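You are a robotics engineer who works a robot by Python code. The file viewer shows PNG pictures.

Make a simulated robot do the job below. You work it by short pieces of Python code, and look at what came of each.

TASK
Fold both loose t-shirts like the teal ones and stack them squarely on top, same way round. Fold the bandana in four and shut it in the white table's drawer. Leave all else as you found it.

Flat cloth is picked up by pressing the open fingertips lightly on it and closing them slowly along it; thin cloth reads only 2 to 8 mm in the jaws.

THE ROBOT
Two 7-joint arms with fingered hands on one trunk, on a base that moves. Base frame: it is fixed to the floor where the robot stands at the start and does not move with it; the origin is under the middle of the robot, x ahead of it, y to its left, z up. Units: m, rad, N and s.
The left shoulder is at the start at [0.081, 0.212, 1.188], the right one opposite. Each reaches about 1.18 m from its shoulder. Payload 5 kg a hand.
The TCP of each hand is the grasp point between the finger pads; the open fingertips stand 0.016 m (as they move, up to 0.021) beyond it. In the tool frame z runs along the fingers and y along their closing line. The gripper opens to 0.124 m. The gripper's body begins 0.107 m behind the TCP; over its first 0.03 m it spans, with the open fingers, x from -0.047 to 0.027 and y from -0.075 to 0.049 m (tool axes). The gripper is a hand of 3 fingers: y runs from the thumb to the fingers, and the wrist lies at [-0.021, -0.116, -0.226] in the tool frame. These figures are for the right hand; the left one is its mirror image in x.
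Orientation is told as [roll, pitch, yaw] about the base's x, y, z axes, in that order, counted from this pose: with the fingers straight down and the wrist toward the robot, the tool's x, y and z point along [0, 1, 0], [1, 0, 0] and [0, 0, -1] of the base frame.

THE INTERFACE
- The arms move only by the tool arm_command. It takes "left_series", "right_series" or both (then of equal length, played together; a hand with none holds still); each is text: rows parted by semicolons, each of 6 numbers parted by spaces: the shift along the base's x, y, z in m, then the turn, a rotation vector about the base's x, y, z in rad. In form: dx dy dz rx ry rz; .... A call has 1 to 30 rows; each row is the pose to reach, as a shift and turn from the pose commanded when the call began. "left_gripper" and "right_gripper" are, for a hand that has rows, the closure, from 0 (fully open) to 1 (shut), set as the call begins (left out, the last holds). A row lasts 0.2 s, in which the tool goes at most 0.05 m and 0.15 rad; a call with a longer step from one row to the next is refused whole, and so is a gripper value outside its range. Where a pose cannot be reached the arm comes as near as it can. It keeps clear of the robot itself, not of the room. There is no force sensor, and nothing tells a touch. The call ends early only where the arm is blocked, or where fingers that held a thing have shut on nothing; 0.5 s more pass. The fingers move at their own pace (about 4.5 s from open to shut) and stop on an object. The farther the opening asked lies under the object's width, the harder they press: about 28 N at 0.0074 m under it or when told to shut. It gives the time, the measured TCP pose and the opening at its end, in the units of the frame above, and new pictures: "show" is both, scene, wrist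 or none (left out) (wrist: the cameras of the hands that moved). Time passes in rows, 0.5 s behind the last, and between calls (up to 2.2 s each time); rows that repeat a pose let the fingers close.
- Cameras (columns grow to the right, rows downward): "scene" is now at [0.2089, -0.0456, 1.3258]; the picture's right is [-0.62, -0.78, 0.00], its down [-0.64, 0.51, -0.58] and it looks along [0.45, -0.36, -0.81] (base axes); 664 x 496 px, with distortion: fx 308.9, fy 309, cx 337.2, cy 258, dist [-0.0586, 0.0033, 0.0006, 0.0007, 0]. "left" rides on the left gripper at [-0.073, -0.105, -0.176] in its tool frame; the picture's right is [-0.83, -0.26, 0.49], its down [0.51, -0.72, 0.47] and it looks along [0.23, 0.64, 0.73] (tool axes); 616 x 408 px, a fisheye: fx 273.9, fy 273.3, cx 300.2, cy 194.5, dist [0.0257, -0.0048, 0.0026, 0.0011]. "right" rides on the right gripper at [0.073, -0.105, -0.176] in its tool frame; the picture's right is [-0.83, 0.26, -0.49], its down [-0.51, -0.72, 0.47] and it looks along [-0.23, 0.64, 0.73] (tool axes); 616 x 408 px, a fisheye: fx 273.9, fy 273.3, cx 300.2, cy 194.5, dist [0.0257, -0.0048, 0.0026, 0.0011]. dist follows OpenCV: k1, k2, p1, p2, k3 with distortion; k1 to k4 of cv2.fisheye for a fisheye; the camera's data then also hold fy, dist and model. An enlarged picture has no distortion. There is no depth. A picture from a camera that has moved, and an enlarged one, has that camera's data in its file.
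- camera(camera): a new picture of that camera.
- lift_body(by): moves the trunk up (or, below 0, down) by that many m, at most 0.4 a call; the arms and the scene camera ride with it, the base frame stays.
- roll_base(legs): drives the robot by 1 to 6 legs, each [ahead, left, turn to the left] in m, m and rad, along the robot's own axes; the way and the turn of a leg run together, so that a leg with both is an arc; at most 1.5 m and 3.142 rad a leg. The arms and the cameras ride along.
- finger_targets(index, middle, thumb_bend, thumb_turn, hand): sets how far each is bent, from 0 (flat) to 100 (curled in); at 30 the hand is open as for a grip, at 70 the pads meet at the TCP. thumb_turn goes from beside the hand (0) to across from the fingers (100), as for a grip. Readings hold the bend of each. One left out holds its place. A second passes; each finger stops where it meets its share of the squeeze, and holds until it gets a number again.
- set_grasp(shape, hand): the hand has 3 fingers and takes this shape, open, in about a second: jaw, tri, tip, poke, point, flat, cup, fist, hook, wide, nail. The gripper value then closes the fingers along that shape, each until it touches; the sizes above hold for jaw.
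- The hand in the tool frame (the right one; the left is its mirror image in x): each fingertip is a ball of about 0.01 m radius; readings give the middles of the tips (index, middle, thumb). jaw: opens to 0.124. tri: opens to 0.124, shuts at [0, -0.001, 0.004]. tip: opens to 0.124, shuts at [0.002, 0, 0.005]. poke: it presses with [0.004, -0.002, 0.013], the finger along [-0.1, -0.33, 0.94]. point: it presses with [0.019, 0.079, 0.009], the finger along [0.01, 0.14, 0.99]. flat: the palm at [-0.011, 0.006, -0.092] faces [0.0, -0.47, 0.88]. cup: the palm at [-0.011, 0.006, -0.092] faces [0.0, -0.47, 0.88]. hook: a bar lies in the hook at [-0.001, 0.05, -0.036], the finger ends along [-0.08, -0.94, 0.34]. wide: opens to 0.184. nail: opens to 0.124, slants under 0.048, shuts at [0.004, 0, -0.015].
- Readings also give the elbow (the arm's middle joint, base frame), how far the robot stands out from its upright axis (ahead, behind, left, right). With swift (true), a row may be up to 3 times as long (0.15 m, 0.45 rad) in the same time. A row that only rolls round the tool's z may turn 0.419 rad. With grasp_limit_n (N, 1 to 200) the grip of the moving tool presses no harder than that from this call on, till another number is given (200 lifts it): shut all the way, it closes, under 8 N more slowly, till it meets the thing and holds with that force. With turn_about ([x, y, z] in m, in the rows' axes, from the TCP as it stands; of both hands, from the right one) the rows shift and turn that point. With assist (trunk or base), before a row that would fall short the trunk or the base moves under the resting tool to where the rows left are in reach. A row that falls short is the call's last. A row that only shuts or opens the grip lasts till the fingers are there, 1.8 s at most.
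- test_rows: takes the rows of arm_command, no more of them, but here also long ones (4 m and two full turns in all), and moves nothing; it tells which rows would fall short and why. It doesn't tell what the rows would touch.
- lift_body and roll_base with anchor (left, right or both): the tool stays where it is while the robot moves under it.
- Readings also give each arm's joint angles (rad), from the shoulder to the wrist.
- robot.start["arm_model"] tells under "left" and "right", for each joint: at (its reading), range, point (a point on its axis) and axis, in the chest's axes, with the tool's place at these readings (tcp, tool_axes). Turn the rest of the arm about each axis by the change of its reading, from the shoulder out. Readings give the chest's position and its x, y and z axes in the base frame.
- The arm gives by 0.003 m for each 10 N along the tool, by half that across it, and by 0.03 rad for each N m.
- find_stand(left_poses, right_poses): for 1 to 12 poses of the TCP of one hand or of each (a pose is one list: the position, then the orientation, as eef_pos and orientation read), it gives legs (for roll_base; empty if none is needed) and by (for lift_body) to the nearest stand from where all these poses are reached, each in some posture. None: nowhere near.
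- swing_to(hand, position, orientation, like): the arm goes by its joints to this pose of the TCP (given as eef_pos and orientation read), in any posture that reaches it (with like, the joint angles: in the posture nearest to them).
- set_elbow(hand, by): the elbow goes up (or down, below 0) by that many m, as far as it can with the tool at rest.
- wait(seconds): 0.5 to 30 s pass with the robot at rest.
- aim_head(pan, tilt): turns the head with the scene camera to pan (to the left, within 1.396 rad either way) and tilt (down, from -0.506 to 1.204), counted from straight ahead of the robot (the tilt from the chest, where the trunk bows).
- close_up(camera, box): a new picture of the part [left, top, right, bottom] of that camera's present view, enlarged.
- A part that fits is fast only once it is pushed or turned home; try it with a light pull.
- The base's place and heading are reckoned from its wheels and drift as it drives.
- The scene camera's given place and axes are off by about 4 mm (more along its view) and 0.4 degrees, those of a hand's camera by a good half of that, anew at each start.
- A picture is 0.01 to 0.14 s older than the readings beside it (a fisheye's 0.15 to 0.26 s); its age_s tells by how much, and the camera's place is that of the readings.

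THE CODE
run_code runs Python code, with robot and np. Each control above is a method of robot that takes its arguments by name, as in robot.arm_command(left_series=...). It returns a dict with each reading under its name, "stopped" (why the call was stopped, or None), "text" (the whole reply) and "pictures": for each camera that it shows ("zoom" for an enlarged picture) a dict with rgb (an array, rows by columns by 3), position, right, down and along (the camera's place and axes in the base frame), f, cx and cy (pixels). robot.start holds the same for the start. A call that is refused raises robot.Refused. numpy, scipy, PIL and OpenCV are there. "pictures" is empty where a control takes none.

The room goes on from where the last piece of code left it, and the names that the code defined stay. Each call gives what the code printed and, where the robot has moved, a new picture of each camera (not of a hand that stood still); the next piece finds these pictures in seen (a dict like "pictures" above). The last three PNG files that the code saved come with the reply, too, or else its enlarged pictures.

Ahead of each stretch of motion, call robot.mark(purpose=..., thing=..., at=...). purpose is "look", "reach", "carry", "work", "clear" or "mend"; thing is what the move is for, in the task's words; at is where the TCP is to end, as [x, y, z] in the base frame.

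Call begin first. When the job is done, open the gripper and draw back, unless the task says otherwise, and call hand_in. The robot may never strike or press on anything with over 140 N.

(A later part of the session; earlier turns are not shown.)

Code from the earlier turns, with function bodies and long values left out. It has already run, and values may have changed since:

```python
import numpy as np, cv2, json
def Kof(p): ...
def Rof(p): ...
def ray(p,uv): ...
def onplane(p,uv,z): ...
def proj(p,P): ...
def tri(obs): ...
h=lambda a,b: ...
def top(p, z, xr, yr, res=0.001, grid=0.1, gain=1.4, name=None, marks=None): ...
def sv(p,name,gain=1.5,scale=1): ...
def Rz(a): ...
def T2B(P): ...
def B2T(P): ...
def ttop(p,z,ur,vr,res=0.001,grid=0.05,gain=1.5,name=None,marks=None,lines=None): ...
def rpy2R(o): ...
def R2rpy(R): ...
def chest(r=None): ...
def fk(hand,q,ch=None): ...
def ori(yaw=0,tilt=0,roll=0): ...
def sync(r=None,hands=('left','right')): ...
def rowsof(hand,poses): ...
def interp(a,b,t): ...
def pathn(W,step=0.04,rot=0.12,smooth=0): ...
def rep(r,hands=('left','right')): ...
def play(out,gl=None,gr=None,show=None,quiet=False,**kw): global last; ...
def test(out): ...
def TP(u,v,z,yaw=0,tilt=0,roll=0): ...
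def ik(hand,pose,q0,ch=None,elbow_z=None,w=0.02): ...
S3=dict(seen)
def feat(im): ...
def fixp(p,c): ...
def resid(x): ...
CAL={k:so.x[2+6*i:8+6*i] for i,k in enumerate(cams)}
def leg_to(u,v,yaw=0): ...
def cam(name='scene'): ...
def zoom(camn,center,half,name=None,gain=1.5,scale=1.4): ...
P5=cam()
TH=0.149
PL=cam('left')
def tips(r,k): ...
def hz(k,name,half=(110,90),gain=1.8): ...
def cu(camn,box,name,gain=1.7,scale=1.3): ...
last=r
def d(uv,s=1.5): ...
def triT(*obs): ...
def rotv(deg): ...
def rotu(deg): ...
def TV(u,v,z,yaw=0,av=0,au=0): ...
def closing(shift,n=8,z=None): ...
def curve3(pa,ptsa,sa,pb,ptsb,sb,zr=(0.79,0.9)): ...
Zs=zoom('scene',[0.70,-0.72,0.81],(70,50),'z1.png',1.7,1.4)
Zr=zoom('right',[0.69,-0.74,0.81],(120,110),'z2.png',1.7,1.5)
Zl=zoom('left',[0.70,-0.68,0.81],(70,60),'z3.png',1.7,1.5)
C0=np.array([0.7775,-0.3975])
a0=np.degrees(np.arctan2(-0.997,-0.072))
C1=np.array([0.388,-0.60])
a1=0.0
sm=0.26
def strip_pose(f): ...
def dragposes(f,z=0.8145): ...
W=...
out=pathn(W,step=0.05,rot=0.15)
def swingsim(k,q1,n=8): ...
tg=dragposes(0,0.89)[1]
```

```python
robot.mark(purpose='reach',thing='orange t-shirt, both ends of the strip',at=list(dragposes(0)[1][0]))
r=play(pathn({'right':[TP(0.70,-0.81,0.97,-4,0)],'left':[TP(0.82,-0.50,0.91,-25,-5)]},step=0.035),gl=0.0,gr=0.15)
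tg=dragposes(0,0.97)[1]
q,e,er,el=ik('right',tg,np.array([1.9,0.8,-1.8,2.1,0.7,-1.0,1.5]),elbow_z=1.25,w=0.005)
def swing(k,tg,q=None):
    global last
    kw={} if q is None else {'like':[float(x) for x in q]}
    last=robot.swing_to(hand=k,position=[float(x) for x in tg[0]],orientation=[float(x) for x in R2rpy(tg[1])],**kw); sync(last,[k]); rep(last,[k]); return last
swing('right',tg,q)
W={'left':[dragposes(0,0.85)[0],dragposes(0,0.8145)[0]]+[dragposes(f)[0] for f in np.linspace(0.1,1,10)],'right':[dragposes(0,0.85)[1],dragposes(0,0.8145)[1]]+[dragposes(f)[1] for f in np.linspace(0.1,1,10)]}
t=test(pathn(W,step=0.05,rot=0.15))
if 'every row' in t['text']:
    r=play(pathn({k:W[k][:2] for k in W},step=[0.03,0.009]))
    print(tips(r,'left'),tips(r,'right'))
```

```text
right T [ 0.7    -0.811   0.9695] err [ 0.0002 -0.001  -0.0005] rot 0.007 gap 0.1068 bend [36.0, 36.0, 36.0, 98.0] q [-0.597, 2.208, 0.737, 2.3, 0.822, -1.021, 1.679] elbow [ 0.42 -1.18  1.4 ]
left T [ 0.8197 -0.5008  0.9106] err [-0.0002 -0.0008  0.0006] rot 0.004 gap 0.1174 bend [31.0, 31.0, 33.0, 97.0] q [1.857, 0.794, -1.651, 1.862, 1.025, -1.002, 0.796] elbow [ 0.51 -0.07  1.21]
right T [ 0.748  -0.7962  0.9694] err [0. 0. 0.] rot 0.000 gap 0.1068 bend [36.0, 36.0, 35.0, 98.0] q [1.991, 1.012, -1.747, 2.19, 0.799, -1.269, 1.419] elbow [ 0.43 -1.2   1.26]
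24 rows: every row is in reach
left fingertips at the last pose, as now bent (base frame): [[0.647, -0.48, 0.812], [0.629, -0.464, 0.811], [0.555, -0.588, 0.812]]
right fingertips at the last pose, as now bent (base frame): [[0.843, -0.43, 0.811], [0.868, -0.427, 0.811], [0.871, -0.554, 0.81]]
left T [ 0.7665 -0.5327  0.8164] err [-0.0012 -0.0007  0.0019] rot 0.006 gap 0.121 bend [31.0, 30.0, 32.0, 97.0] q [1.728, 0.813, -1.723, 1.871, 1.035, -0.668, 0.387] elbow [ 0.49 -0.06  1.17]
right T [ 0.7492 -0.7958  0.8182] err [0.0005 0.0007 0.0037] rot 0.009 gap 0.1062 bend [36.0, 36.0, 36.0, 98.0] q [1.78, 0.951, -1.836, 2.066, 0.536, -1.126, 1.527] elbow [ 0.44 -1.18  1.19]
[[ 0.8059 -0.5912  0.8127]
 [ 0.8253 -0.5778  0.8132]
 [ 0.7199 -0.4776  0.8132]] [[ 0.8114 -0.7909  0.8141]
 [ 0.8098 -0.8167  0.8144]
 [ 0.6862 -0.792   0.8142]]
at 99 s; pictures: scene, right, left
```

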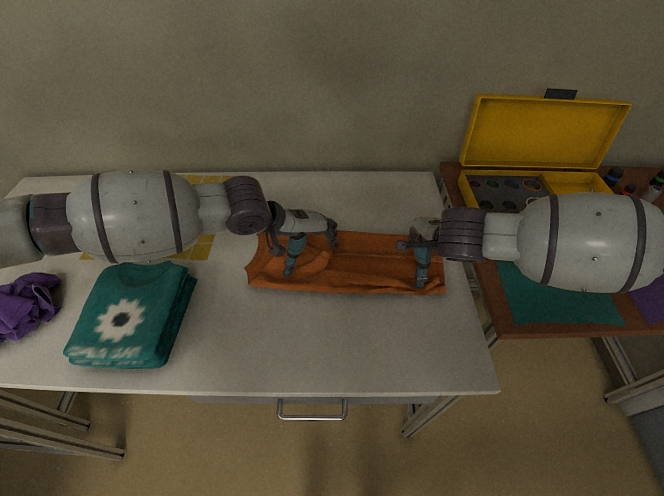

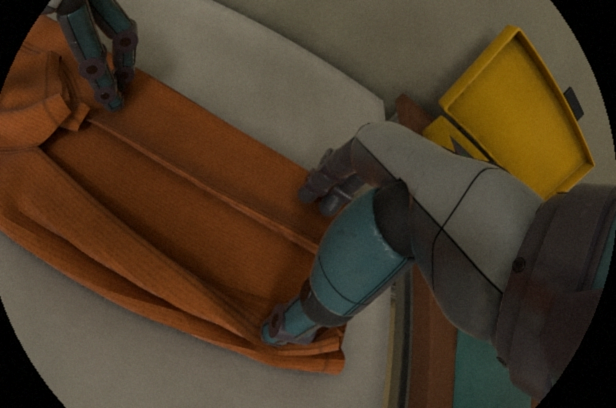

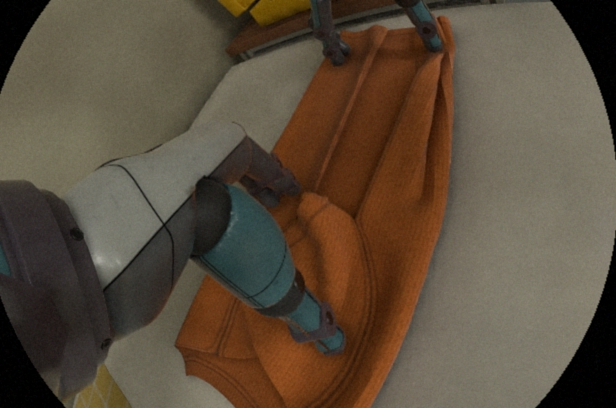

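```python
robot.mark(purpose='carry',thing='orange t-shirt, slide its collar end to the front edge',at=list(dragposes(1)[0][0]))
def dragrows(f0,f1,n):
    fs=np.linspace(f0,f1,n+1)[1:]
    return {'left':[dragposes(f,0.814)[0] for f in fs],'right':[dragposes(f,0.8152)[1] for f in fs]}
r=play(dragrows(0,0.3,8))
Z=zoom('scene',[0.70,-0.62,0.82],(140,105),'z3.png',1.5)
```

```text
left T [ 0.6736 -0.5268  0.8157] err [-0.0007 -0.0012  0.0017] rot 0.003 gap 0.117 bend [31.0, 30.0, 34.0, 98.0] q [1.525, 0.873, -1.602, 2.189, 0.483, -1.105, 1.169] elbow [ 0.45 -0.04  1.12]
right T [ 0.783  -0.7672  0.8181] err [0.0002 0.0004 0.0029] rot 0.012 gap 0.094 bend [40.0, 40.0, 40.0, 99.0] q [1.885, 0.92, -1.936, 1.927, 0.742, -0.712, 1.005] elbow [ 0.46 -1.17  1.22]
at 102 s; pictures: scene, right, left, z3.png
```

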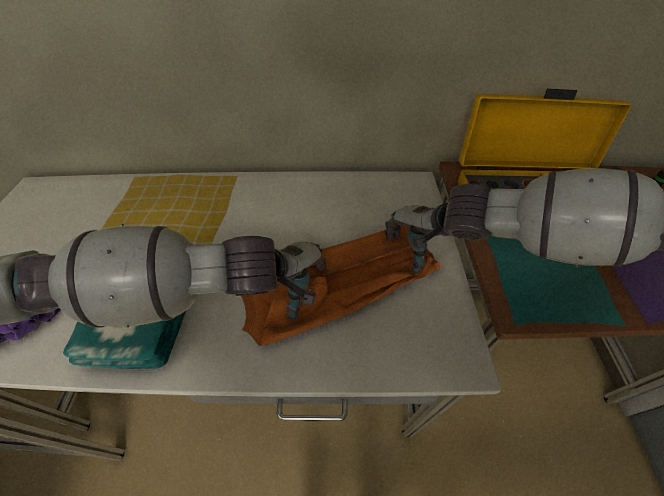

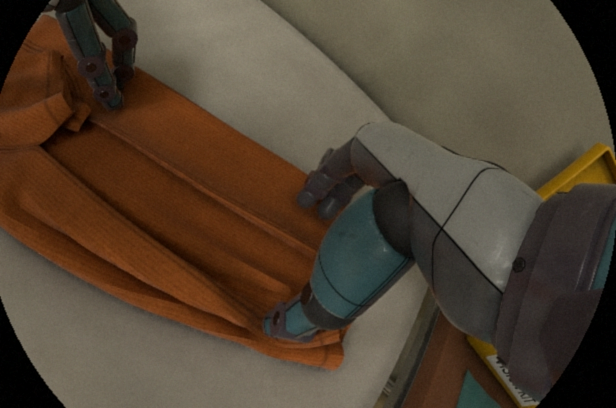

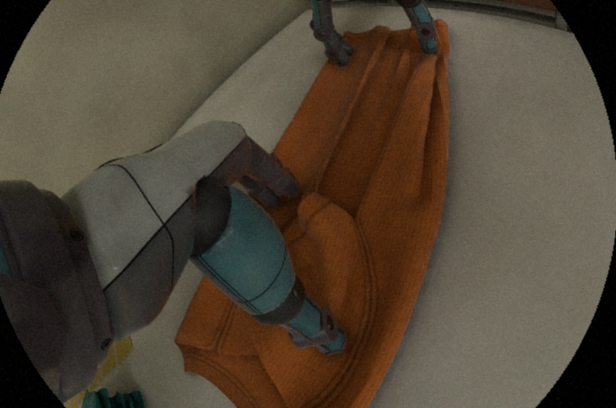

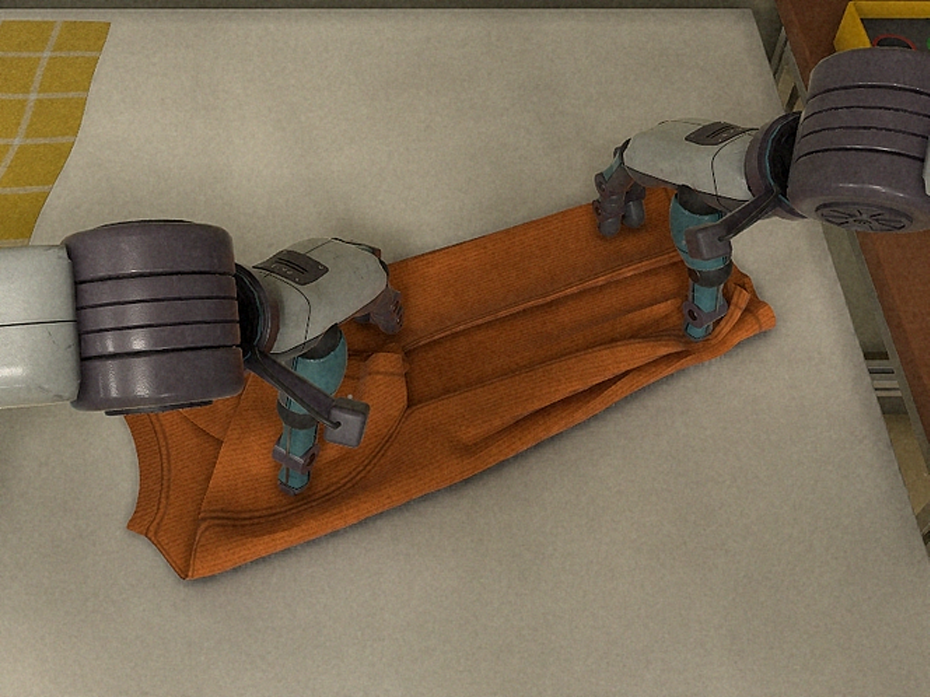

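```python
r=play(dragrows(0.3,0.65,9),gl=0.0,gr=0.13)
r=play(dragrows(0.65,1.0,9),gl=0.0,gr=0.12)
Z=zoom('scene',[0.62,-0.60,0.82],(140,115),'z3.png',1.5)
```

```text
left T [ 0.5808 -0.5527  0.8159] err [-0.001  -0.001   0.0019] rot 0.007 gap 0.1096 bend [31.0, 30.0, 38.0, 97.0] q [1.36, 0.688, -1.574, 2.351, 0.278, -1.782, 1.759] elbow [ 0.47 -0.11  1.04]
right T [ 0.8046 -0.6961  0.8182] err [ 0.0003 -0.      0.003 ] rot 0.011 gap 0.1086 bend [35.0, 35.0, 35.0, 98.0] q [2.037, 0.73, -2.126, 1.724, 1.515, -0.391, 0.002] elbow [ 0.52 -1.11  1.27]
left T [ 0.5225 -0.6006  0.8167] err [-0.0004 -0.0007  0.0027] rot 0.006 gap 0.112 bend [31.0, 30.0, 38.0, 97.0] q [1.752, 0.305, -1.976, 2.269, 0.864, -2.011, 2.806] elbow [ 0.6  -0.28  1.14]
right T [ 0.7881 -0.6001  0.8181] err [ 0.0001 -0.0001  0.0029] rot 0.009 gap 0.1084 bend [35.0, 35.0, 35.0, 98.0] q [1.868, 0.581, -1.866, 1.553, 1.991, -0.7, -0.885] elbow [ 0.56 -1.05  1.2 ]
at 109 s; pictures: scene, right, left, z3.png
```

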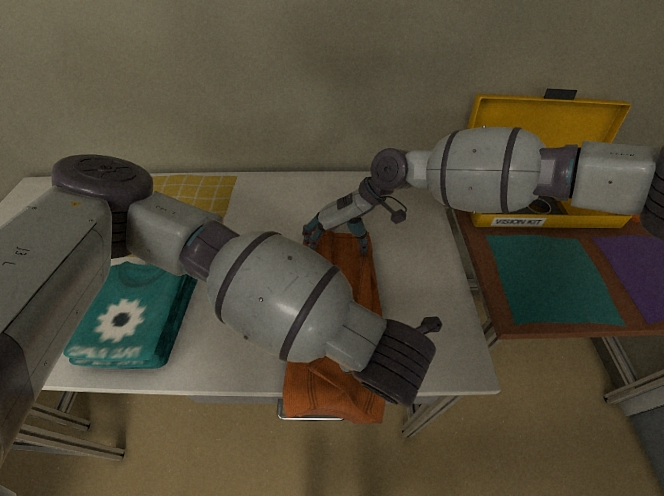

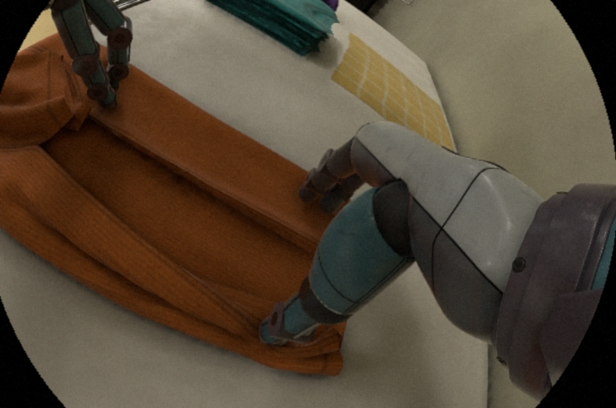

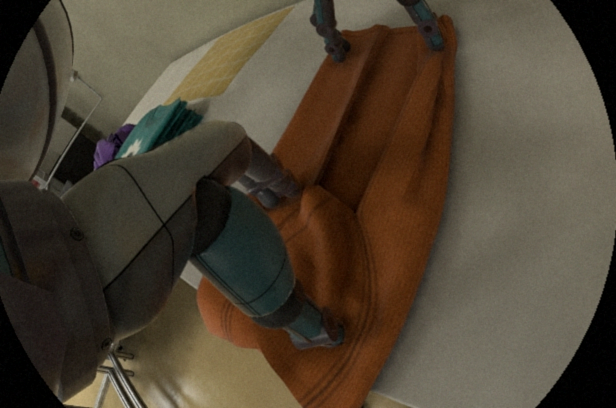

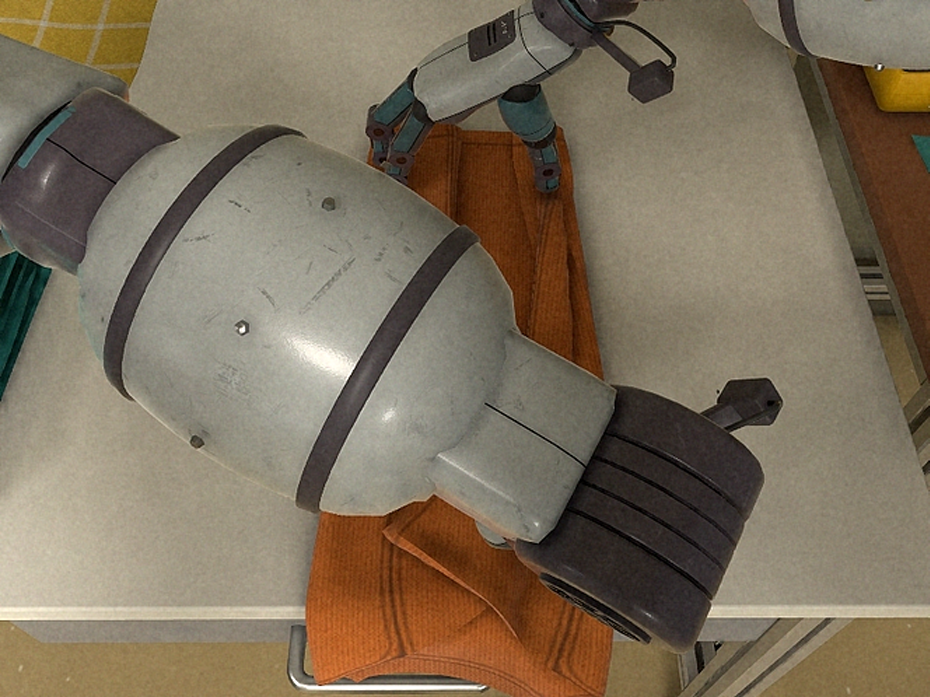

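```python
def clampR(k,psi,av,th=0): return rotv(av)@ori(-psi if k=='left' else psi,90-th)
def CP(k,u,v,z,psi,av,th=0): return (T2B([u,v,z]),clampR(k,psi,av,th))
def chest_at(u,v,yaw=0):
    x,y,hd=last['robot x, y, heading']; cp,cR=chest()
    rel=Rz(-hd)@(cp-np.array([x,y,0])); h2=TH+np.radians(yaw); G=T2B([u,v,0])
    return G+Rz(h2)@rel, Rz(h2-hd)@cR
def track(k,poses,q,ch=None,verbose=True):
    prev=poses[0]; res=[]
    for p in poses:
        for t in (0.34,0.67,1):
            q,e,er,el=ik(k,interp(prev,p,t),q,ch,w=0.03)
        prev=p; pts=fk(k,q,ch)[2]
        if verbose: print(k,B2T(p[0]).round(3),q.round(2),f'e {e:.3f} {er:.2f}','elbow',B2T(el).round(2),'wrist',B2T(pts[5]).round(2))
        res.append(e+er*0.1)
    return q,max(res)
for psi in (50,65):
    print('psi',psi)
    k='left'; v=-0.53
    A=[TP(0.52,-0.60,0.86,44),TP(0.50,-0.50,0.92,0),TP(0.42,-0.40,0.90,-psi,30),CP(k,0.35,v+0.06,0.80,psi,0,15),CP(k,0.405,v,0.79,psi,0,15),CP(k,0.45,v,0.92,psi,-35,15),CP(k,0.58,v,1.10,psi,-65,15),CP(k,0.70,v,1.33,psi,-75,15)]
    q,_=track(k,A,np.array(last[k+'_joint angles']))
    ch=chest_at(-0.06,-0.165); v=-0.095
    B=[CP(k,0.56,v,1.33,psi,-75,15),CP(k,0.70,v,1.30,psi,-75,15),CP(k,0.55,v,1.20,psi,-70,15),CP(k,0.45,v,1.07,psi,-80,15),CP(k,0.58,v,1.02,psi,-110,15),CP(k,0.69,v,0.89,psi,-135,15)]
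    q,_=track(k,B,q,ch)
```

```text
psi 50
left [ 0.52 -0.6   0.86] [ 1.86  0.3  -1.96  2.33  1.   -1.98  2.85] e 0.000 0.00 elbow [ 0.61 -0.28  1.19] wrist [ 0.42 -0.67  1.09]
left [ 0.5  -0.5   0.92] [ 2.22  0.63 -2.21  2.48  0.77 -1.37  2.03] e 0.061 0.13 elbow [ 0.55 -0.13  1.34] wrist [ 0.46 -0.51  1.14]
left [ 0.42 -0.4   0.9 ] [ 2.08  1.81 -2.54  2.48  0.45  0.13  0.36] e 0.026 0.08 elbow [0.06 0.08 1.23] wrist [ 0.32 -0.2   1.01]
left [ 0.35 -0.47  0.8 ] [ 1.22  1.05 -2.42  2.05  0.98  1.49 -0.71] e 0.000 0.00 elbow [0.32 0.02 1.07] wrist [ 0.21 -0.27  0.75]
left [ 0.405 -0.53   0.79 ] [ 1.24  0.93 -2.33  2.03  1.11  1.42 -0.73] e 0.000 0.00 elbow [ 0.36 -0.02  1.04] wrist [ 0.26 -0.33  0.74]
left [ 0.45 -0.53  0.92] [ 1.58  1.24 -2.34  2.48  1.63  0.9  -0.51] e 0.008 0.02 elbow [0.31 0.06 1.17] wrist [ 0.31 -0.32  0.95]
left [ 0.58 -0.53  1.1 ] [ 2.63  1.19 -2.54  2.48  2.83  0.27 -0.44] e 0.020 0.07 elbow [0.33 0.05 1.36] wrist [ 0.5  -0.32  1.19]
left [ 0.7  -0.53  1.33] [ 2.86  1.07 -2.15  2.15  1.96 -0.47  1.05] e 0.000 0.00 elbow [0.33 0.02 1.45] wrist [ 0.61 -0.33  1.45]
left [ 0.56  -0.095  1.33 ] [ 2.85  1.06 -2.14  2.14  1.97 -0.47  1.04] e 0.000 0.00 elbow [0.19 0.45 1.45] wrist [0.47 0.11 1.45]
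left [ 0.7   -0.095  1.3  ] [ 2.56  0.91 -1.99  1.8   2.15 -0.48  0.72] e 0.000 0.00 elbow [0.28 0.41 1.43] wrist [0.61 0.11 1.42]
left [ 0.55  -0.095  1.2  ] [ 2.62  1.13 -2.17  2.28  1.3  -0.3   1.41] e 0.000 0.00 elbow [0.2  0.47 1.39] wrist [0.45 0.11 1.32]
left [ 0.45  -0.095  1.07 ] [ 2.34  1.25 -2.15  2.46  0.92 -0.36  1.69] e 0.000 0.00 elbow [0.18 0.49 1.31] wrist [0.37 0.11 1.2 ]
left [ 0.58  -0.095  1.02 ] [ 2.12  0.99 -1.94  1.93  2.1  -0.61  0.92] e 0.000 0.00 elbow [0.3  0.43 1.29] wrist [0.58 0.11 1.17]
left [ 0.69  -0.095  0.89 ] [ 1.83  0.66 -1.83  1.26  2.46 -1.03  0.7 ] e 0.000 0.00 elbow [0.4  0.31 1.19] wrist [0.75 0.11 1.03]
psi 65
left [ 0.52 -0.6   0.86] [ 1.86  0.3  -1.96  2.33  1.   -1.98  2.85] e 0.000 0.00 elbow [ 0.61 -0.28  1.19] wrist [ 0.42 -0.67  1.09]
left [ 0.5  -0.5   0.92] [ 2.22  0.63 -2.21  2.48  0.77 -1.37  2.03] e 0.061 0.13 elbow [ 0.55 -0.13  1.34] wrist [ 0.46 -0.51  1.14]
left [ 0.42 -0.4   0.9 ] [ 2.    1.76 -2.35  2.48 -0.5   0.24  1.3 ] e 0.004 0.01 elbow [0.09 0.09 1.24] wrist [ 0.35 -0.19  1.03]
left [ 0.35 -0.47  0.8 ] [ 1.31  1.1  -2.39  2.    0.79  1.35 -0.43] e 0.000 0.00 elbow [0.32 0.03 1.1 ] wrist [ 0.26 -0.24  0.75]
left [ 0.405 -0.53   0.79 ] [ 1.32  0.97 -2.31  1.98  0.91  1.29 -0.45] e 0.000 0.00 elbow [ 0.36 -0.01  1.07] wrist [ 0.32 -0.3   0.74]
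left [ 0.45 -0.53  0.92] [ 1.64  1.25 -2.33  2.38  1.28  0.8  -0.05] e 0.000 0.00 elbow [0.3  0.06 1.19] wrist [ 0.35 -0.3   0.93]
left [ 0.58 -0.53  1.1 ] [ 2.34  1.33 -2.28  2.46  2.15  0.15  0.19] e 0.000 0.00 elbow [0.29 0.07 1.29] wrist [ 0.5  -0.3   1.15]
left [ 0.7  -0.53  1.33] [ 2.8   1.12 -2.2   2.15  2.53 -0.26  0.48] e 0.000 0.00 elbow [0.33 0.03 1.42] wrist [ 0.63 -0.3   1.4 ]
left [ 0.56  -0.095  1.33 ] [ 2.78  1.11 -2.19  2.14  2.54 -0.26  0.48] e 0.000 0.00 elbow [0.19 0.47 1.42] wrist [0.49 0.14 1.4 ]
left [ 0.7   -0.095  1.3  ] [ 2.42  0.96 -1.93  1.78  2.68 -0.37  0.23] e 0.000 0.00 elbow [0.29 0.42 1.38] wrist [0.63 0.14 1.37]
left [ 0.55  -0.095  1.2  ] [ 2.45  1.18 -2.12  2.22  2.53 -0.08  0.16] e 0.000 0.00 elbow [0.2  0.48 1.34] wrist [0.47 0.14 1.26]
left [ 0.45  -0.095  1.07 ] [ 2.32  1.27 -2.28  2.39  2.46  0.04  0.11] e 0.000 0.00 elbow [0.17 0.5  1.3 ] wrist [0.38 0.14 1.14]
left [ 0.58  -0.095  1.02 ] [ 2.2   1.   -2.16  1.94  2.76 -0.36  0.34] e 0.000 0.00 elbow [0.29 0.43 1.31] wrist [0.56 0.14 1.12]
left [ 0.69  -0.095  0.89 ] [ 1.87  0.72 -1.99  1.34  2.83 -0.8   0.51] e 0.000 0.00 elbow [0.38 0.34 1.21] wrist [0.71 0.14 0.99]
at 109 s; pictures: none, as the robot has not moved
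```

```python
robot.mark(purpose='reach',thing='orange t-shirt, shoulders',at=list(T2B([0.36,-0.46,0.82])))
out=pathn({'left':[TP(0.53,-0.598,0.85,43),TP(0.62,-0.45,0.93,-10,5)],'right':[TP(0.788,-0.60,0.85,90),TP(0.68,-0.76,0.93,55,10)]},step=[0.015,0.04],rot=0.14,smooth=1)
r=play(out,gl=0.45,gr=0.45)
last=robot.roll_base(legs=[leg_to(-0.06,-0.605)]); sync(); rep(last); print(last['robot x, y, heading'],last['stopped'])
out=pathn({'left':[TP(0.42,-0.38,0.90,-55,40),CP('left',0.345,-0.42,0.80,60,0,12)],'right':[TP(0.44,-0.82,0.90,58,40),CP('right',0.345,-0.78,0.80,60,0,12)]},step=0.04,rot=0.14,smooth=1)
t=test(out)
if 'every row' in t['text']:
    r=play(out)
    Z=zoom('scene',[0.55,-0.60,0.80],(140,115),'z3.png',1.5)
```

```text
left T [ 0.6191 -0.4519  0.9305] err [-0.0007 -0.002   0.0005] rot 0.006 gap 0.068 bend [48.0, 48.0, 48.0, 100.0] q [2.182, 1.009, -2.166, 2.492, 0.487, -1.171, 1.635] elbow [0.43 0.   1.3 ]
right T [ 0.6798 -0.7602  0.9311] err [-0.0002 -0.0002  0.0011] rot 0.006 gap 0.0682 bend [48.0, 48.0, 48.0, 100.0] q [2.15, 1.155, -2.086, 2.178, 1.279, -0.41, 0.157] elbow [ 0.37 -1.24  1.29]
left T [ 0.4785 -0.453   0.9303] err [0. 0. 0.] rot 0.000 gap 0.068 bend [48.0, 48.0, 48.0, 100.0] q [2.182, 1.009, -2.166, 2.492, 0.487, -1.171, 1.635] elbow [ 0.28 -0.    1.3 ]
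right T [ 0.543  -0.7615  0.9304] err [0. 0. 0.] rot 0.000 gap 0.0682 bend [48.0, 48.0, 48.0, 100.0] q [2.15, 1.155, -2.087, 2.176, 1.281, -0.408, 0.154] elbow [ 0.23 -1.24  1.29]
[0.0267, -0.6163, 0.156] None
13 rows: left hand would fall short: row 2, 3 (row 2: joint 4 at its end (1 is at the shoulder); short by 0.013 m and 0.122 rad; another posture of the arm reaches the last pose; with assist the robot looks for a place from which the rows are in reach)
left fingertips at the last pose, as now bent (base frame): [[0.399, -0.394, 0.841], [0.418, -0.379, 0.842], [0.393, -0.374, 0.756]]
right fingertips at the last pose, as now bent (base frame): [[0.447, -0.718, 0.842], [0.469, -0.726, 0.842], [0.448, -0.739, 0.755]]
at 115 s; pictures: scene, right, left
```

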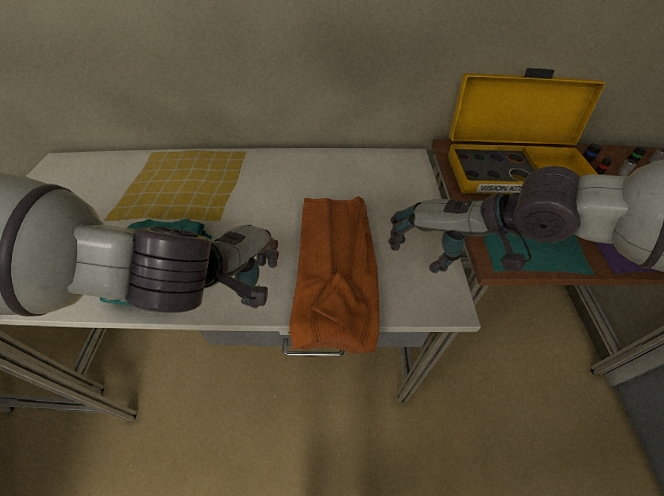

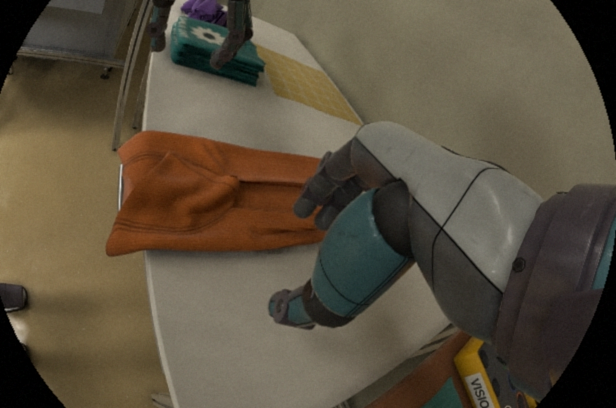

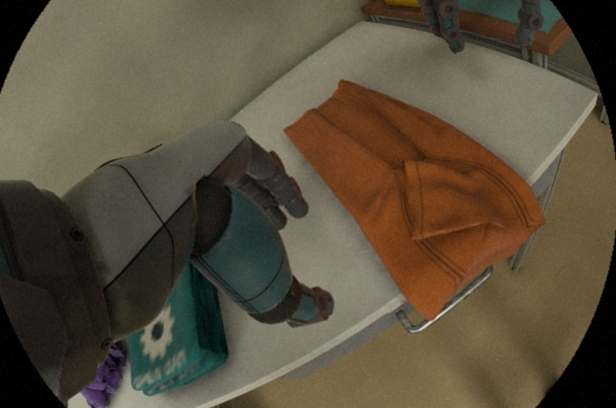

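```python
Zs=zoom('scene',[0.42,-0.60,0.79],(66,50),'z1.png',1.6,1.5)
Zr=zoom('right',[0.42,-0.60,0.79],(85,85),'z2.png',1.6,1.5)
Zl=zoom('left',[0.42,-0.60,0.79],(100,100),'z3.png',1.6,1.5)
P6=cam()
```

```text
at 115 s; pictures: z1.png, z2.png, z3.png
```

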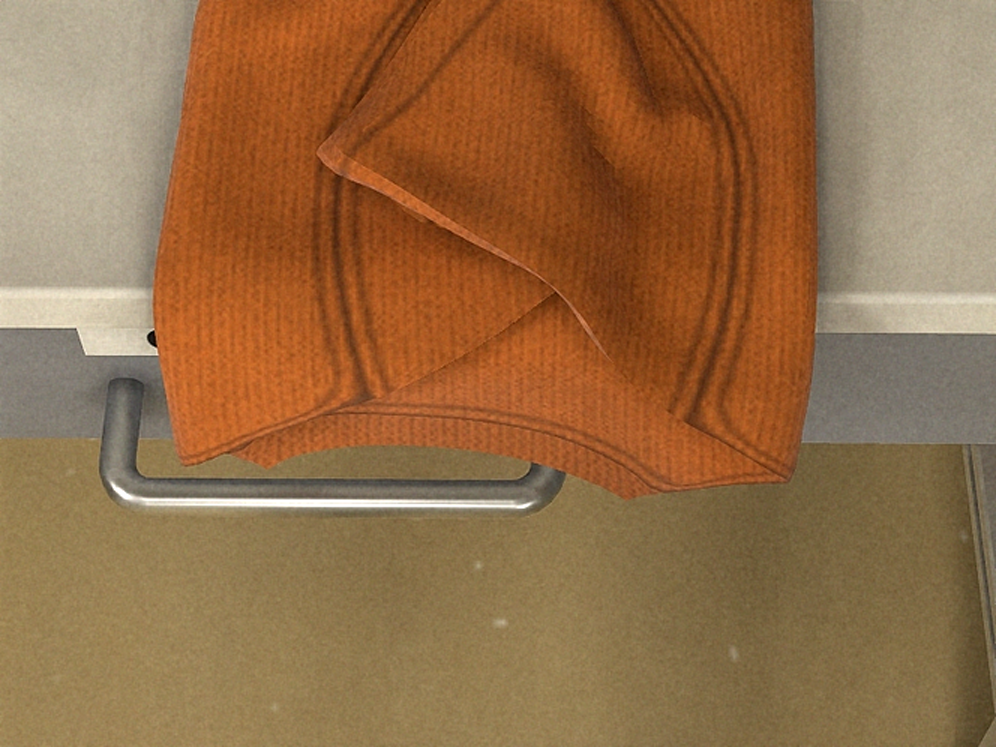

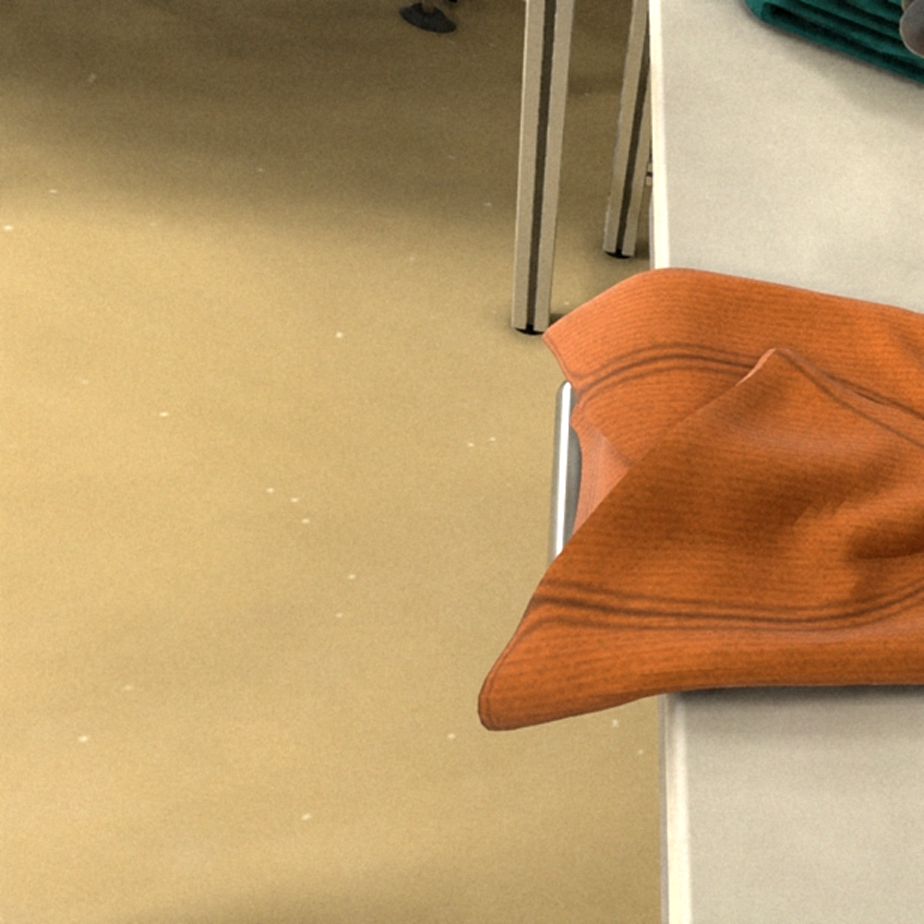

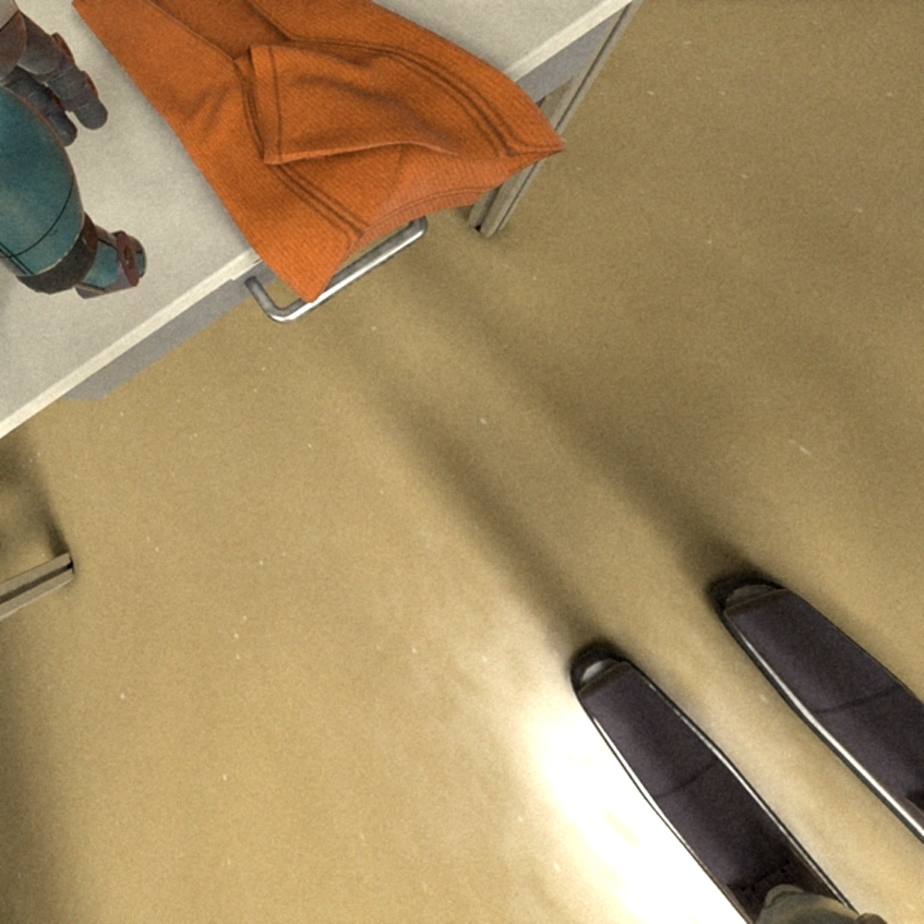

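```python
def t3(a,b,c): return triT(*[(Z_,d(x)) for Z_,x in ((Zs,a),(Zr,b),(Zl,c)) if x is not None])
print('L corner',t3((183,464),(545,336),(310,302)))
print('R corner',t3((792,478),(484,727),(564,148)))
print('L edge',t3((153,288),(665,268),(250,246)))
print('R edge',t3((818,293),(680,688),(512,79)))
print('seam L',t3((365,400),(580,390),(360,236)))
print('seam R',t3((690,422),(535,593),(502,155)))
print('sleeve tip',t3((320,153),(776,350),(267,162)))
print('handle L',t3((122,492),(567,387),(282,314)),'R',t3((545,495),None,(419,229)),'root L',t3((124,385),None,(253,282)))
ttop(P6,0.802,(0.35,0.95),(-0.95,0.05),res=0.0009,name='t0.png')
# clearance model
BOX={'table':((0.437,1.14),(-0.92,0.5),(0.775,0.80)),'drawer':((0.445,1.0),(-0.80,-0.32),(0.66,0.775)),'handle':((0.40,0.45),(-0.635,-0.485),(0.70,0.725)),
     'teal':((0.46,0.725),(-0.265,-0.055),(0.80,0.852)),'brown':((0.54,1.25),(-1.9,-0.925),(0.80,0.838)),'case':((0.85,1.25),(-1.4,-0.96),(0.8,1.15)),'wall':((1.15,2),(-3,3),(0,3)),'dark':((-0.4,0.43),(0.22,1.0),(0.7,0.80))}
def handpts(k,gap=0.03):
    sx=1 if k=='right' else -1; g=gap/2+0.01
    P=[((0.009,g,0.005),0.01),((-0.016,g,0.005),0.01),((0,-g,0.004),0.01),((0.011,g*0.7+0.02,-0.035),0.013),((-0.02,g*0.7+0.02,-0.035),0.013),((0.012,0.045,-0.075),0.015),((-0.022,0.045,-0.075),0.015),
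       ((0,-g*0.7-0.018,-0.035),0.015),((0,-g*0.4-0.035,-0.075),0.022),((-0.005,-0.05,-0.115),0.028),((0.005,0.02,-0.115),0.022),((-0.025,0.02,-0.115),0.022),((-0.018,-0.075,-0.17),0.048),((-0.021,-0.116,-0.226),0.06),((0.073,-0.105,-0.176),0.022)]
    return np.array([[sx*p[0][0],p[0][1],p[0][2]] for p in P]),np.array([p[1] for p in P])
def boxdist(P,b):
    lo,hi=np.array(b).T; q=np.maximum(lo-P,P-hi); return np.linalg.norm(np.maximum(q,0),axis=1)+np.minimum(q.max(1),0)
def clear(out,gap=0.03,arm=True,ch=None,skip=0,q0=None,show=True):
    res={}
    for k in out:
        P,rad=handpts(k,gap); P,rad=P[skip:],rad[skip:]; q=np.array(last[k+'_joint angles']) if q0 is None else q0[k]; best={}; worst=0
        for i,(p,R) in enumerate(out[k]):
            X=p+P@R.T; rr=rad
            if arm:
                q,e,er,el=ik(k,(p,R),q,ch,w=0.03); pts=fk(k,q,ch)[2]; worst=max(worst,e+0.1*er)
                X=np.r_[X,[pts[3]+(pts[5]-pts[3])*t for t in (0,0.25,0.5,0.6,0.75)]]; rr=np.r_[rad,0.07,0.05,0.075,0.075,0.055]
            X=B2T(X)
            for n,b in BOX.items():
                D=boxdist(X,b)-rr; j=D.argmin()
                if D[j]<best.get(n,(0.05,))[0]: best[n]=(round(float(D[j]),3),i,int(j+skip))
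        if show: print(k,'clear',best,'ik worst',round(worst,4),'q end',q.round(2))
        res[k]=q
    return res
```

```text
L corner (array([ 0.4059, -0.505 ,  0.7584]), array([0.0017, 0.0009, 0.0023]))
R corner (array([ 0.3995, -0.6851,  0.77  ]), array([0.0021, 0.0009, 0.0024]))
L edge (array([ 0.4434, -0.4966,  0.8   ]), array([0.0026, 0.0007, 0.0028]))
R edge (array([ 0.4427, -0.692 ,  0.8002]), array([0.0019, 0.0033, 0.0019]))
seam L (array([ 0.4166, -0.5585,  0.7847]), array([0.0037, 0.0015, 0.0025]))
seam R (array([ 0.4087, -0.6522,  0.791 ]), array([0.0043, 0.0019, 0.0035]))
sleeve tip (array([ 0.482 , -0.5441,  0.8094]), array([0.0015, 0.0015, 0.0026]))
handle L (array([ 0.4178, -0.4795,  0.7021]), array([0.0011, 0.0033, 0.0041])) R (array([ 0.4257, -0.6142,  0.6773]), array([0.0013, 0.0013])) root L (array([ 0.4537, -0.4748,  0.7006]), array([0.0001, 0.0001]))
at 115 s; pictures: t0.png
```

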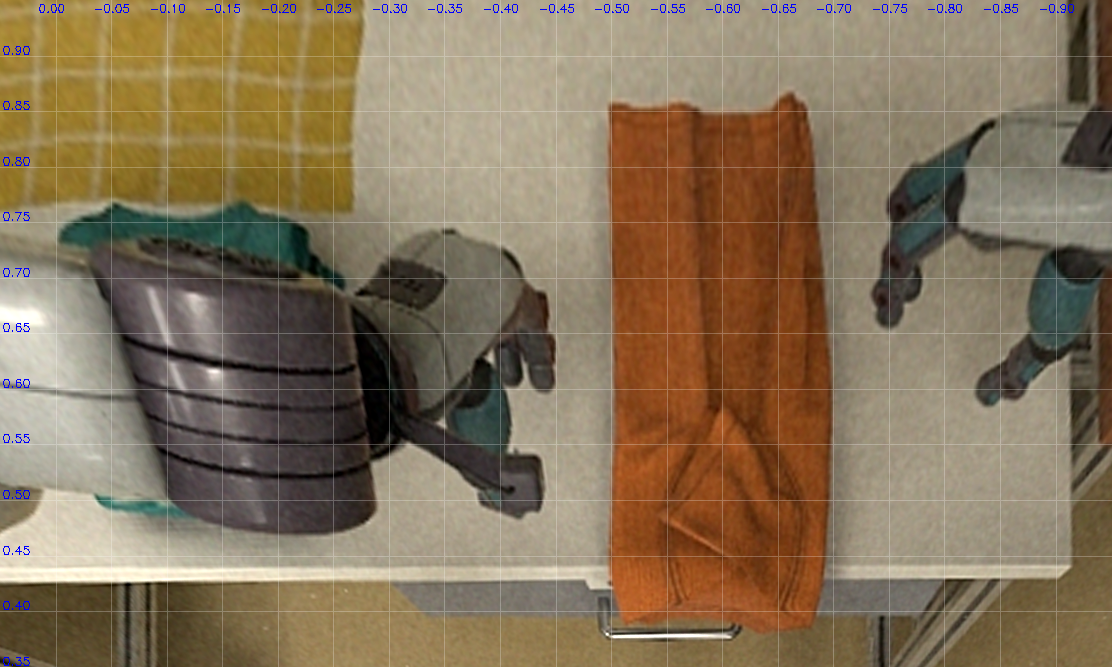

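```python
BOX['table']=((0.441,1.14),(-0.92,0.5),(0.778,0.80)); BOX['drawer']=((0.452,1.0),(-0.80,-0.30),(0.66,0.778)); BOX['handle']=((0.411,0.452),(-0.615,-0.472),(0.693,0.709))
W={'left':[TP(0.47,-0.37,0.93,-50,25),CP('left',0.385,-0.40,0.85,60,0,35),CP('left',0.40,-0.45,0.782,60,20,22)],
   'right':[TP(0.48,-0.80,0.93,58,25),CP('right',0.385,-0.79,0.85,60,0,35),CP('right',0.40,-0.74,0.782,60,20,22)]}
out=pathn(W,step=0.035,rot=0.13,smooth=1)
t=test(out); qq=clear(out,gap=0.05)
o2={'left':[CP('left',0.412,v,0.779,60,20,22) for v in (-0.47,-0.50,-0.523)],'right':[CP('right',0.412,v,0.779,60,20,22) for v in (-0.72,-0.69,-0.668)]}
clear(o2,gap=0.045,q0=qq)
```

```text
16 rows: every row is in reach
left fingertips at the last pose, as now bent (base frame): [[0.449, -0.423, 0.819], [0.466, -0.408, 0.827], [0.462, -0.387, 0.74]]
right fingertips at the last pose, as now bent (base frame): [[0.485, -0.666, 0.82], [0.505, -0.674, 0.827], [0.508, -0.696, 0.739]]
left clear {'table': (0.025, 15, 1), 'drawer': (0.035, 15, 2), 'handle': (0.04, 15, 2)} ik worst 0.0054 q end [ 1.5   0.97 -2.35  1.75  0.91  1.43 -0.46]
right clear {'table': (0.025, 15, 1), 'drawer': (0.035, 15, 2)} ik worst 0.0004 q end [ 0.08  0.62 -0.24  1.76  2.76 -1.09 -2.55]
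left clear {'table': (0.012, 0, 1), 'drawer': (0.023, 0, 2), 'handle': (0.026, 2, 7)} ik worst 0.0 q end [ 1.47  0.87 -2.3   1.77  0.98  1.35 -0.54]
right clear {'table': (0.012, 0, 1), 'drawer': (0.023, 0, 2)} ik worst 0.0 q end [ 0.14  0.54 -0.33  1.78  2.7  -0.99 -2.56]
at 115 s; pictures: scene
```

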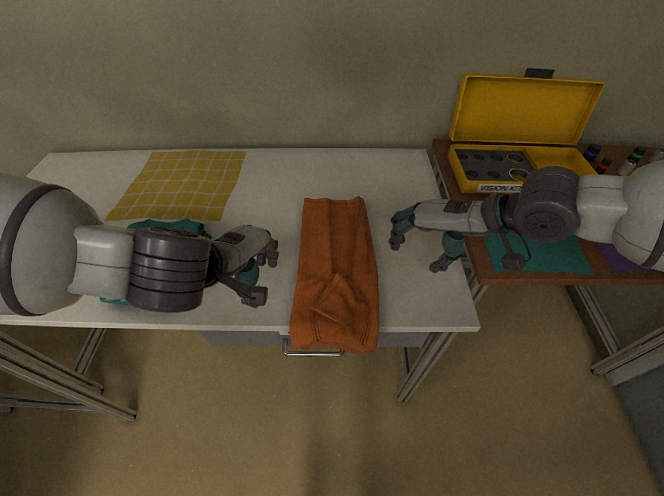

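```python
def swingclear(k,q1,gap=0.07,n=12):
    q0=np.array(last[k+'_joint angles']); P,rad=handpts(k,gap); best={}
    for i,t in enumerate(np.linspace(0,1,n)):
        p,R,pts=fk(k,q0+(q1-q0)*t); X=B2T(np.r_[p+P@R.T,[pts[3]+(pts[5]-pts[3])*t for t in (0,0.25,0.5,0.6,0.75)]]); rr=np.r_[rad,0.07,0.05,0.075,0.075,0.055]
        for nme,b in BOX.items():
            D=boxdist(X,b)-rr; j=D.argmin()
            if D[j]<best.get(nme,(0.08,))[0]: best[nme]=(round(float(D[j]),3),i,int(j))
    print(k,'swing clear',best)
tL=CP('left',0.375,-0.41,0.86,60,0,32); tR=CP('right',0.375,-0.78,0.86,60,0,32)
qs={}
for k,tg in (('left',tL),('right',tR)):
    q,e,er,el=ik(k,tg,np.array([1.6,1.1,-2.3,2.1,0.9,0.9,-0.4]),w=0.02); qs[k]=q; print(q.round(2),e,B2T(el)); swingsim(k,q,6); swingclear(k,q)
```

```text
[ 1.71  1.37 -2.34  2.12  0.87  0.88 -0.06] 8.477419190457296e-06 [0.1143 0.0715 1.212 ]
0.0 tcp [ 0.478 -0.453  0.93 ] wrist [ 0.35 -0.41  1.14] elbow [ 0.28 -0.    1.3 ] z-axis [ 0.09 -0.01 -1.  ]
0.2 tcp [ 0.433 -0.474  0.87 ] wrist [ 0.36 -0.37  1.09] elbow [0.26 0.02 1.27] z-axis [-0.08 -0.11 -0.99]
0.4 tcp [ 0.395 -0.489  0.84 ] wrist [ 0.36 -0.33  1.04] elbow [0.22 0.03 1.25] z-axis [-0.13 -0.28 -0.95]
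0.6 tcp [ 0.374 -0.49   0.834] wrist [ 0.34 -0.28  0.98] elbow [0.19 0.05 1.23] z-axis [-0.07 -0.48 -0.87]
0.8 tcp [ 0.37  -0.466  0.842] wrist [ 0.31 -0.23  0.93] elbow [0.15 0.06 1.22] z-axis [ 0.13 -0.67 -0.73]
1.0 tcp [ 0.375 -0.41   0.86 ] wrist [ 0.27 -0.18  0.88] elbow [0.11 0.07 1.21] z-axis [ 0.42 -0.73 -0.53]
left swing clear {'table': (0.026, 5, 1), 'drawer': (0.05, 4, 1)}
[ 1.69  1.35 -2.33  2.14  0.92  0.86 -0.12] 6.808865044732016e-06 [ 0.1303 -1.2762  1.2074]
0.0 tcp [ 0.543 -0.761  0.931] wrist [ 0.47 -0.9   1.13] elbow [ 0.23 -1.24  1.29] z-axis [ 0.1   0.15 -0.98]
0.2 tcp [ 0.527 -0.754  0.898] wrist [ 0.45 -0.92  1.07] elbow [ 0.22 -1.25  1.26] z-axis [ 0.17  0.29 -0.94]
0.4 tcp [ 0.502 -0.751  0.875] wrist [ 0.42 -0.95  1.01] elbow [ 0.2  -1.26  1.24] z-axis [ 0.24  0.43 -0.87]
0.6 tcp [ 0.467 -0.755  0.86 ] wrist [ 0.37 -0.97  0.96] elbow [ 0.18 -1.26  1.23] z-axis [ 0.3   0.55 -0.78]
0.8 tcp [ 0.425 -0.764  0.856] wrist [ 0.32 -0.99  0.92] elbow [ 0.15 -1.27  1.22] z-axis [ 0.36  0.65 -0.66]
1.0 tcp [ 0.375 -0.78   0.86 ] wrist [ 0.27 -1.01  0.88] elbow [ 0.13 -1.28  1.21] z-axis [ 0.42  0.73 -0.53]
right swing clear {'table': (0.016, 8, 2), 'drawer': (0.039, 7, 2)}
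at 115 s; pictures: none, as the robot has not moved
```

```python
robot.mark(purpose='reach',thing='orange t-shirt, shoulders',at=list(T2B([0.40,-0.45,0.782])))
tL=CP('left',0.385,-0.40,0.905,60,0,32); tR=CP('right',0.385,-0.79,0.905,60,0,32)
for k,tg in (('left',tL),('right',tR)):
    q,e,er,el=ik(k,tg,qs[k],w=0.02); swingclear(k,q); swing(k,tg,q)
W={'left':[CP('left',0.385,-0.42,0.83,60,8,28),CP('left',0.405,-0.46,0.780,60,20,22)],
   'right':[CP('right',0.385,-0.77,0.83,60,8,28),CP('right',0.405,-0.73,0.780,60,20,22)]}
out=pathn(W,step=0.03,rot=0.12,smooth=1); clear(out,gap=0.06)
r=play(out,gl=0.6,gr=0.6)
Zs=zoom('scene',[0.42,-0.60,0.79],(80,60),'z1.png',1.6,1.5)
hz('left','z2.png',(120,110));hz('right','z3.png',(120,110))
```

```text
left swing clear {'table': (0.048, 5, 1), 'drawer': (0.07, 4, 1)}
left T [ 0.3849 -0.4002  0.9049] err [0. 0. 0.] rot 0.000 gap 0.0682 bend [48.0, 48.0, 48.0, 100.0] q [1.676, 1.47, -2.185, 2.178, 0.777, 0.791, 0.086] elbow [0.07 0.08 1.23]
right swing clear {'table': (0.047, 8, 2), 'drawer': (0.07, 7, 2)}
right T [ 0.385  -0.79    0.9045] err [0. 0. 0.] rot 0.000 gap 0.0682 bend [48.0, 48.0, 48.0, 100.0] q [1.67, 1.452, -2.194, 2.203, 0.84, 0.77, 0.01] elbow [ 0.09 -1.29  1.22]
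left clear {'table': (0.023, 5, 1), 'drawer': (0.029, 5, 2), 'handle': (0.029, 5, 2)} ik worst 0.0 q end [ 1.34  1.02 -2.12  1.74  0.82  1.33 -0.39]
right clear {'table': (0.023, 5, 1), 'drawer': (0.029, 5, 2)} ik worst 0.0 q end [ 1.34  1.   -2.12  1.76  0.84  1.32 -0.43]
left T [ 0.406  -0.4593  0.7792] err [ 0.0009  0.0008 -0.0008] rot 0.002 gap 0.0484 bend [55.0, 54.0, 54.0, 100.0] q [1.326, 1.026, -2.093, 1.74, 0.805, 1.323, -0.382] elbow [0.21 0.   1.09]
right T [ 0.4056 -0.7305  0.7804] err [ 0.0007 -0.0004  0.0004] rot 0.007 gap 0.0496 bend [54.0, 54.0, 54.0, 100.0] q [1.311, 1.011, -2.08, 1.756, 0.82, 1.309, -0.415] elbow [ 0.22 -1.2   1.08]
at 124 s; pictures: scene, right, left, z1.png, z2.png, z3.png
```

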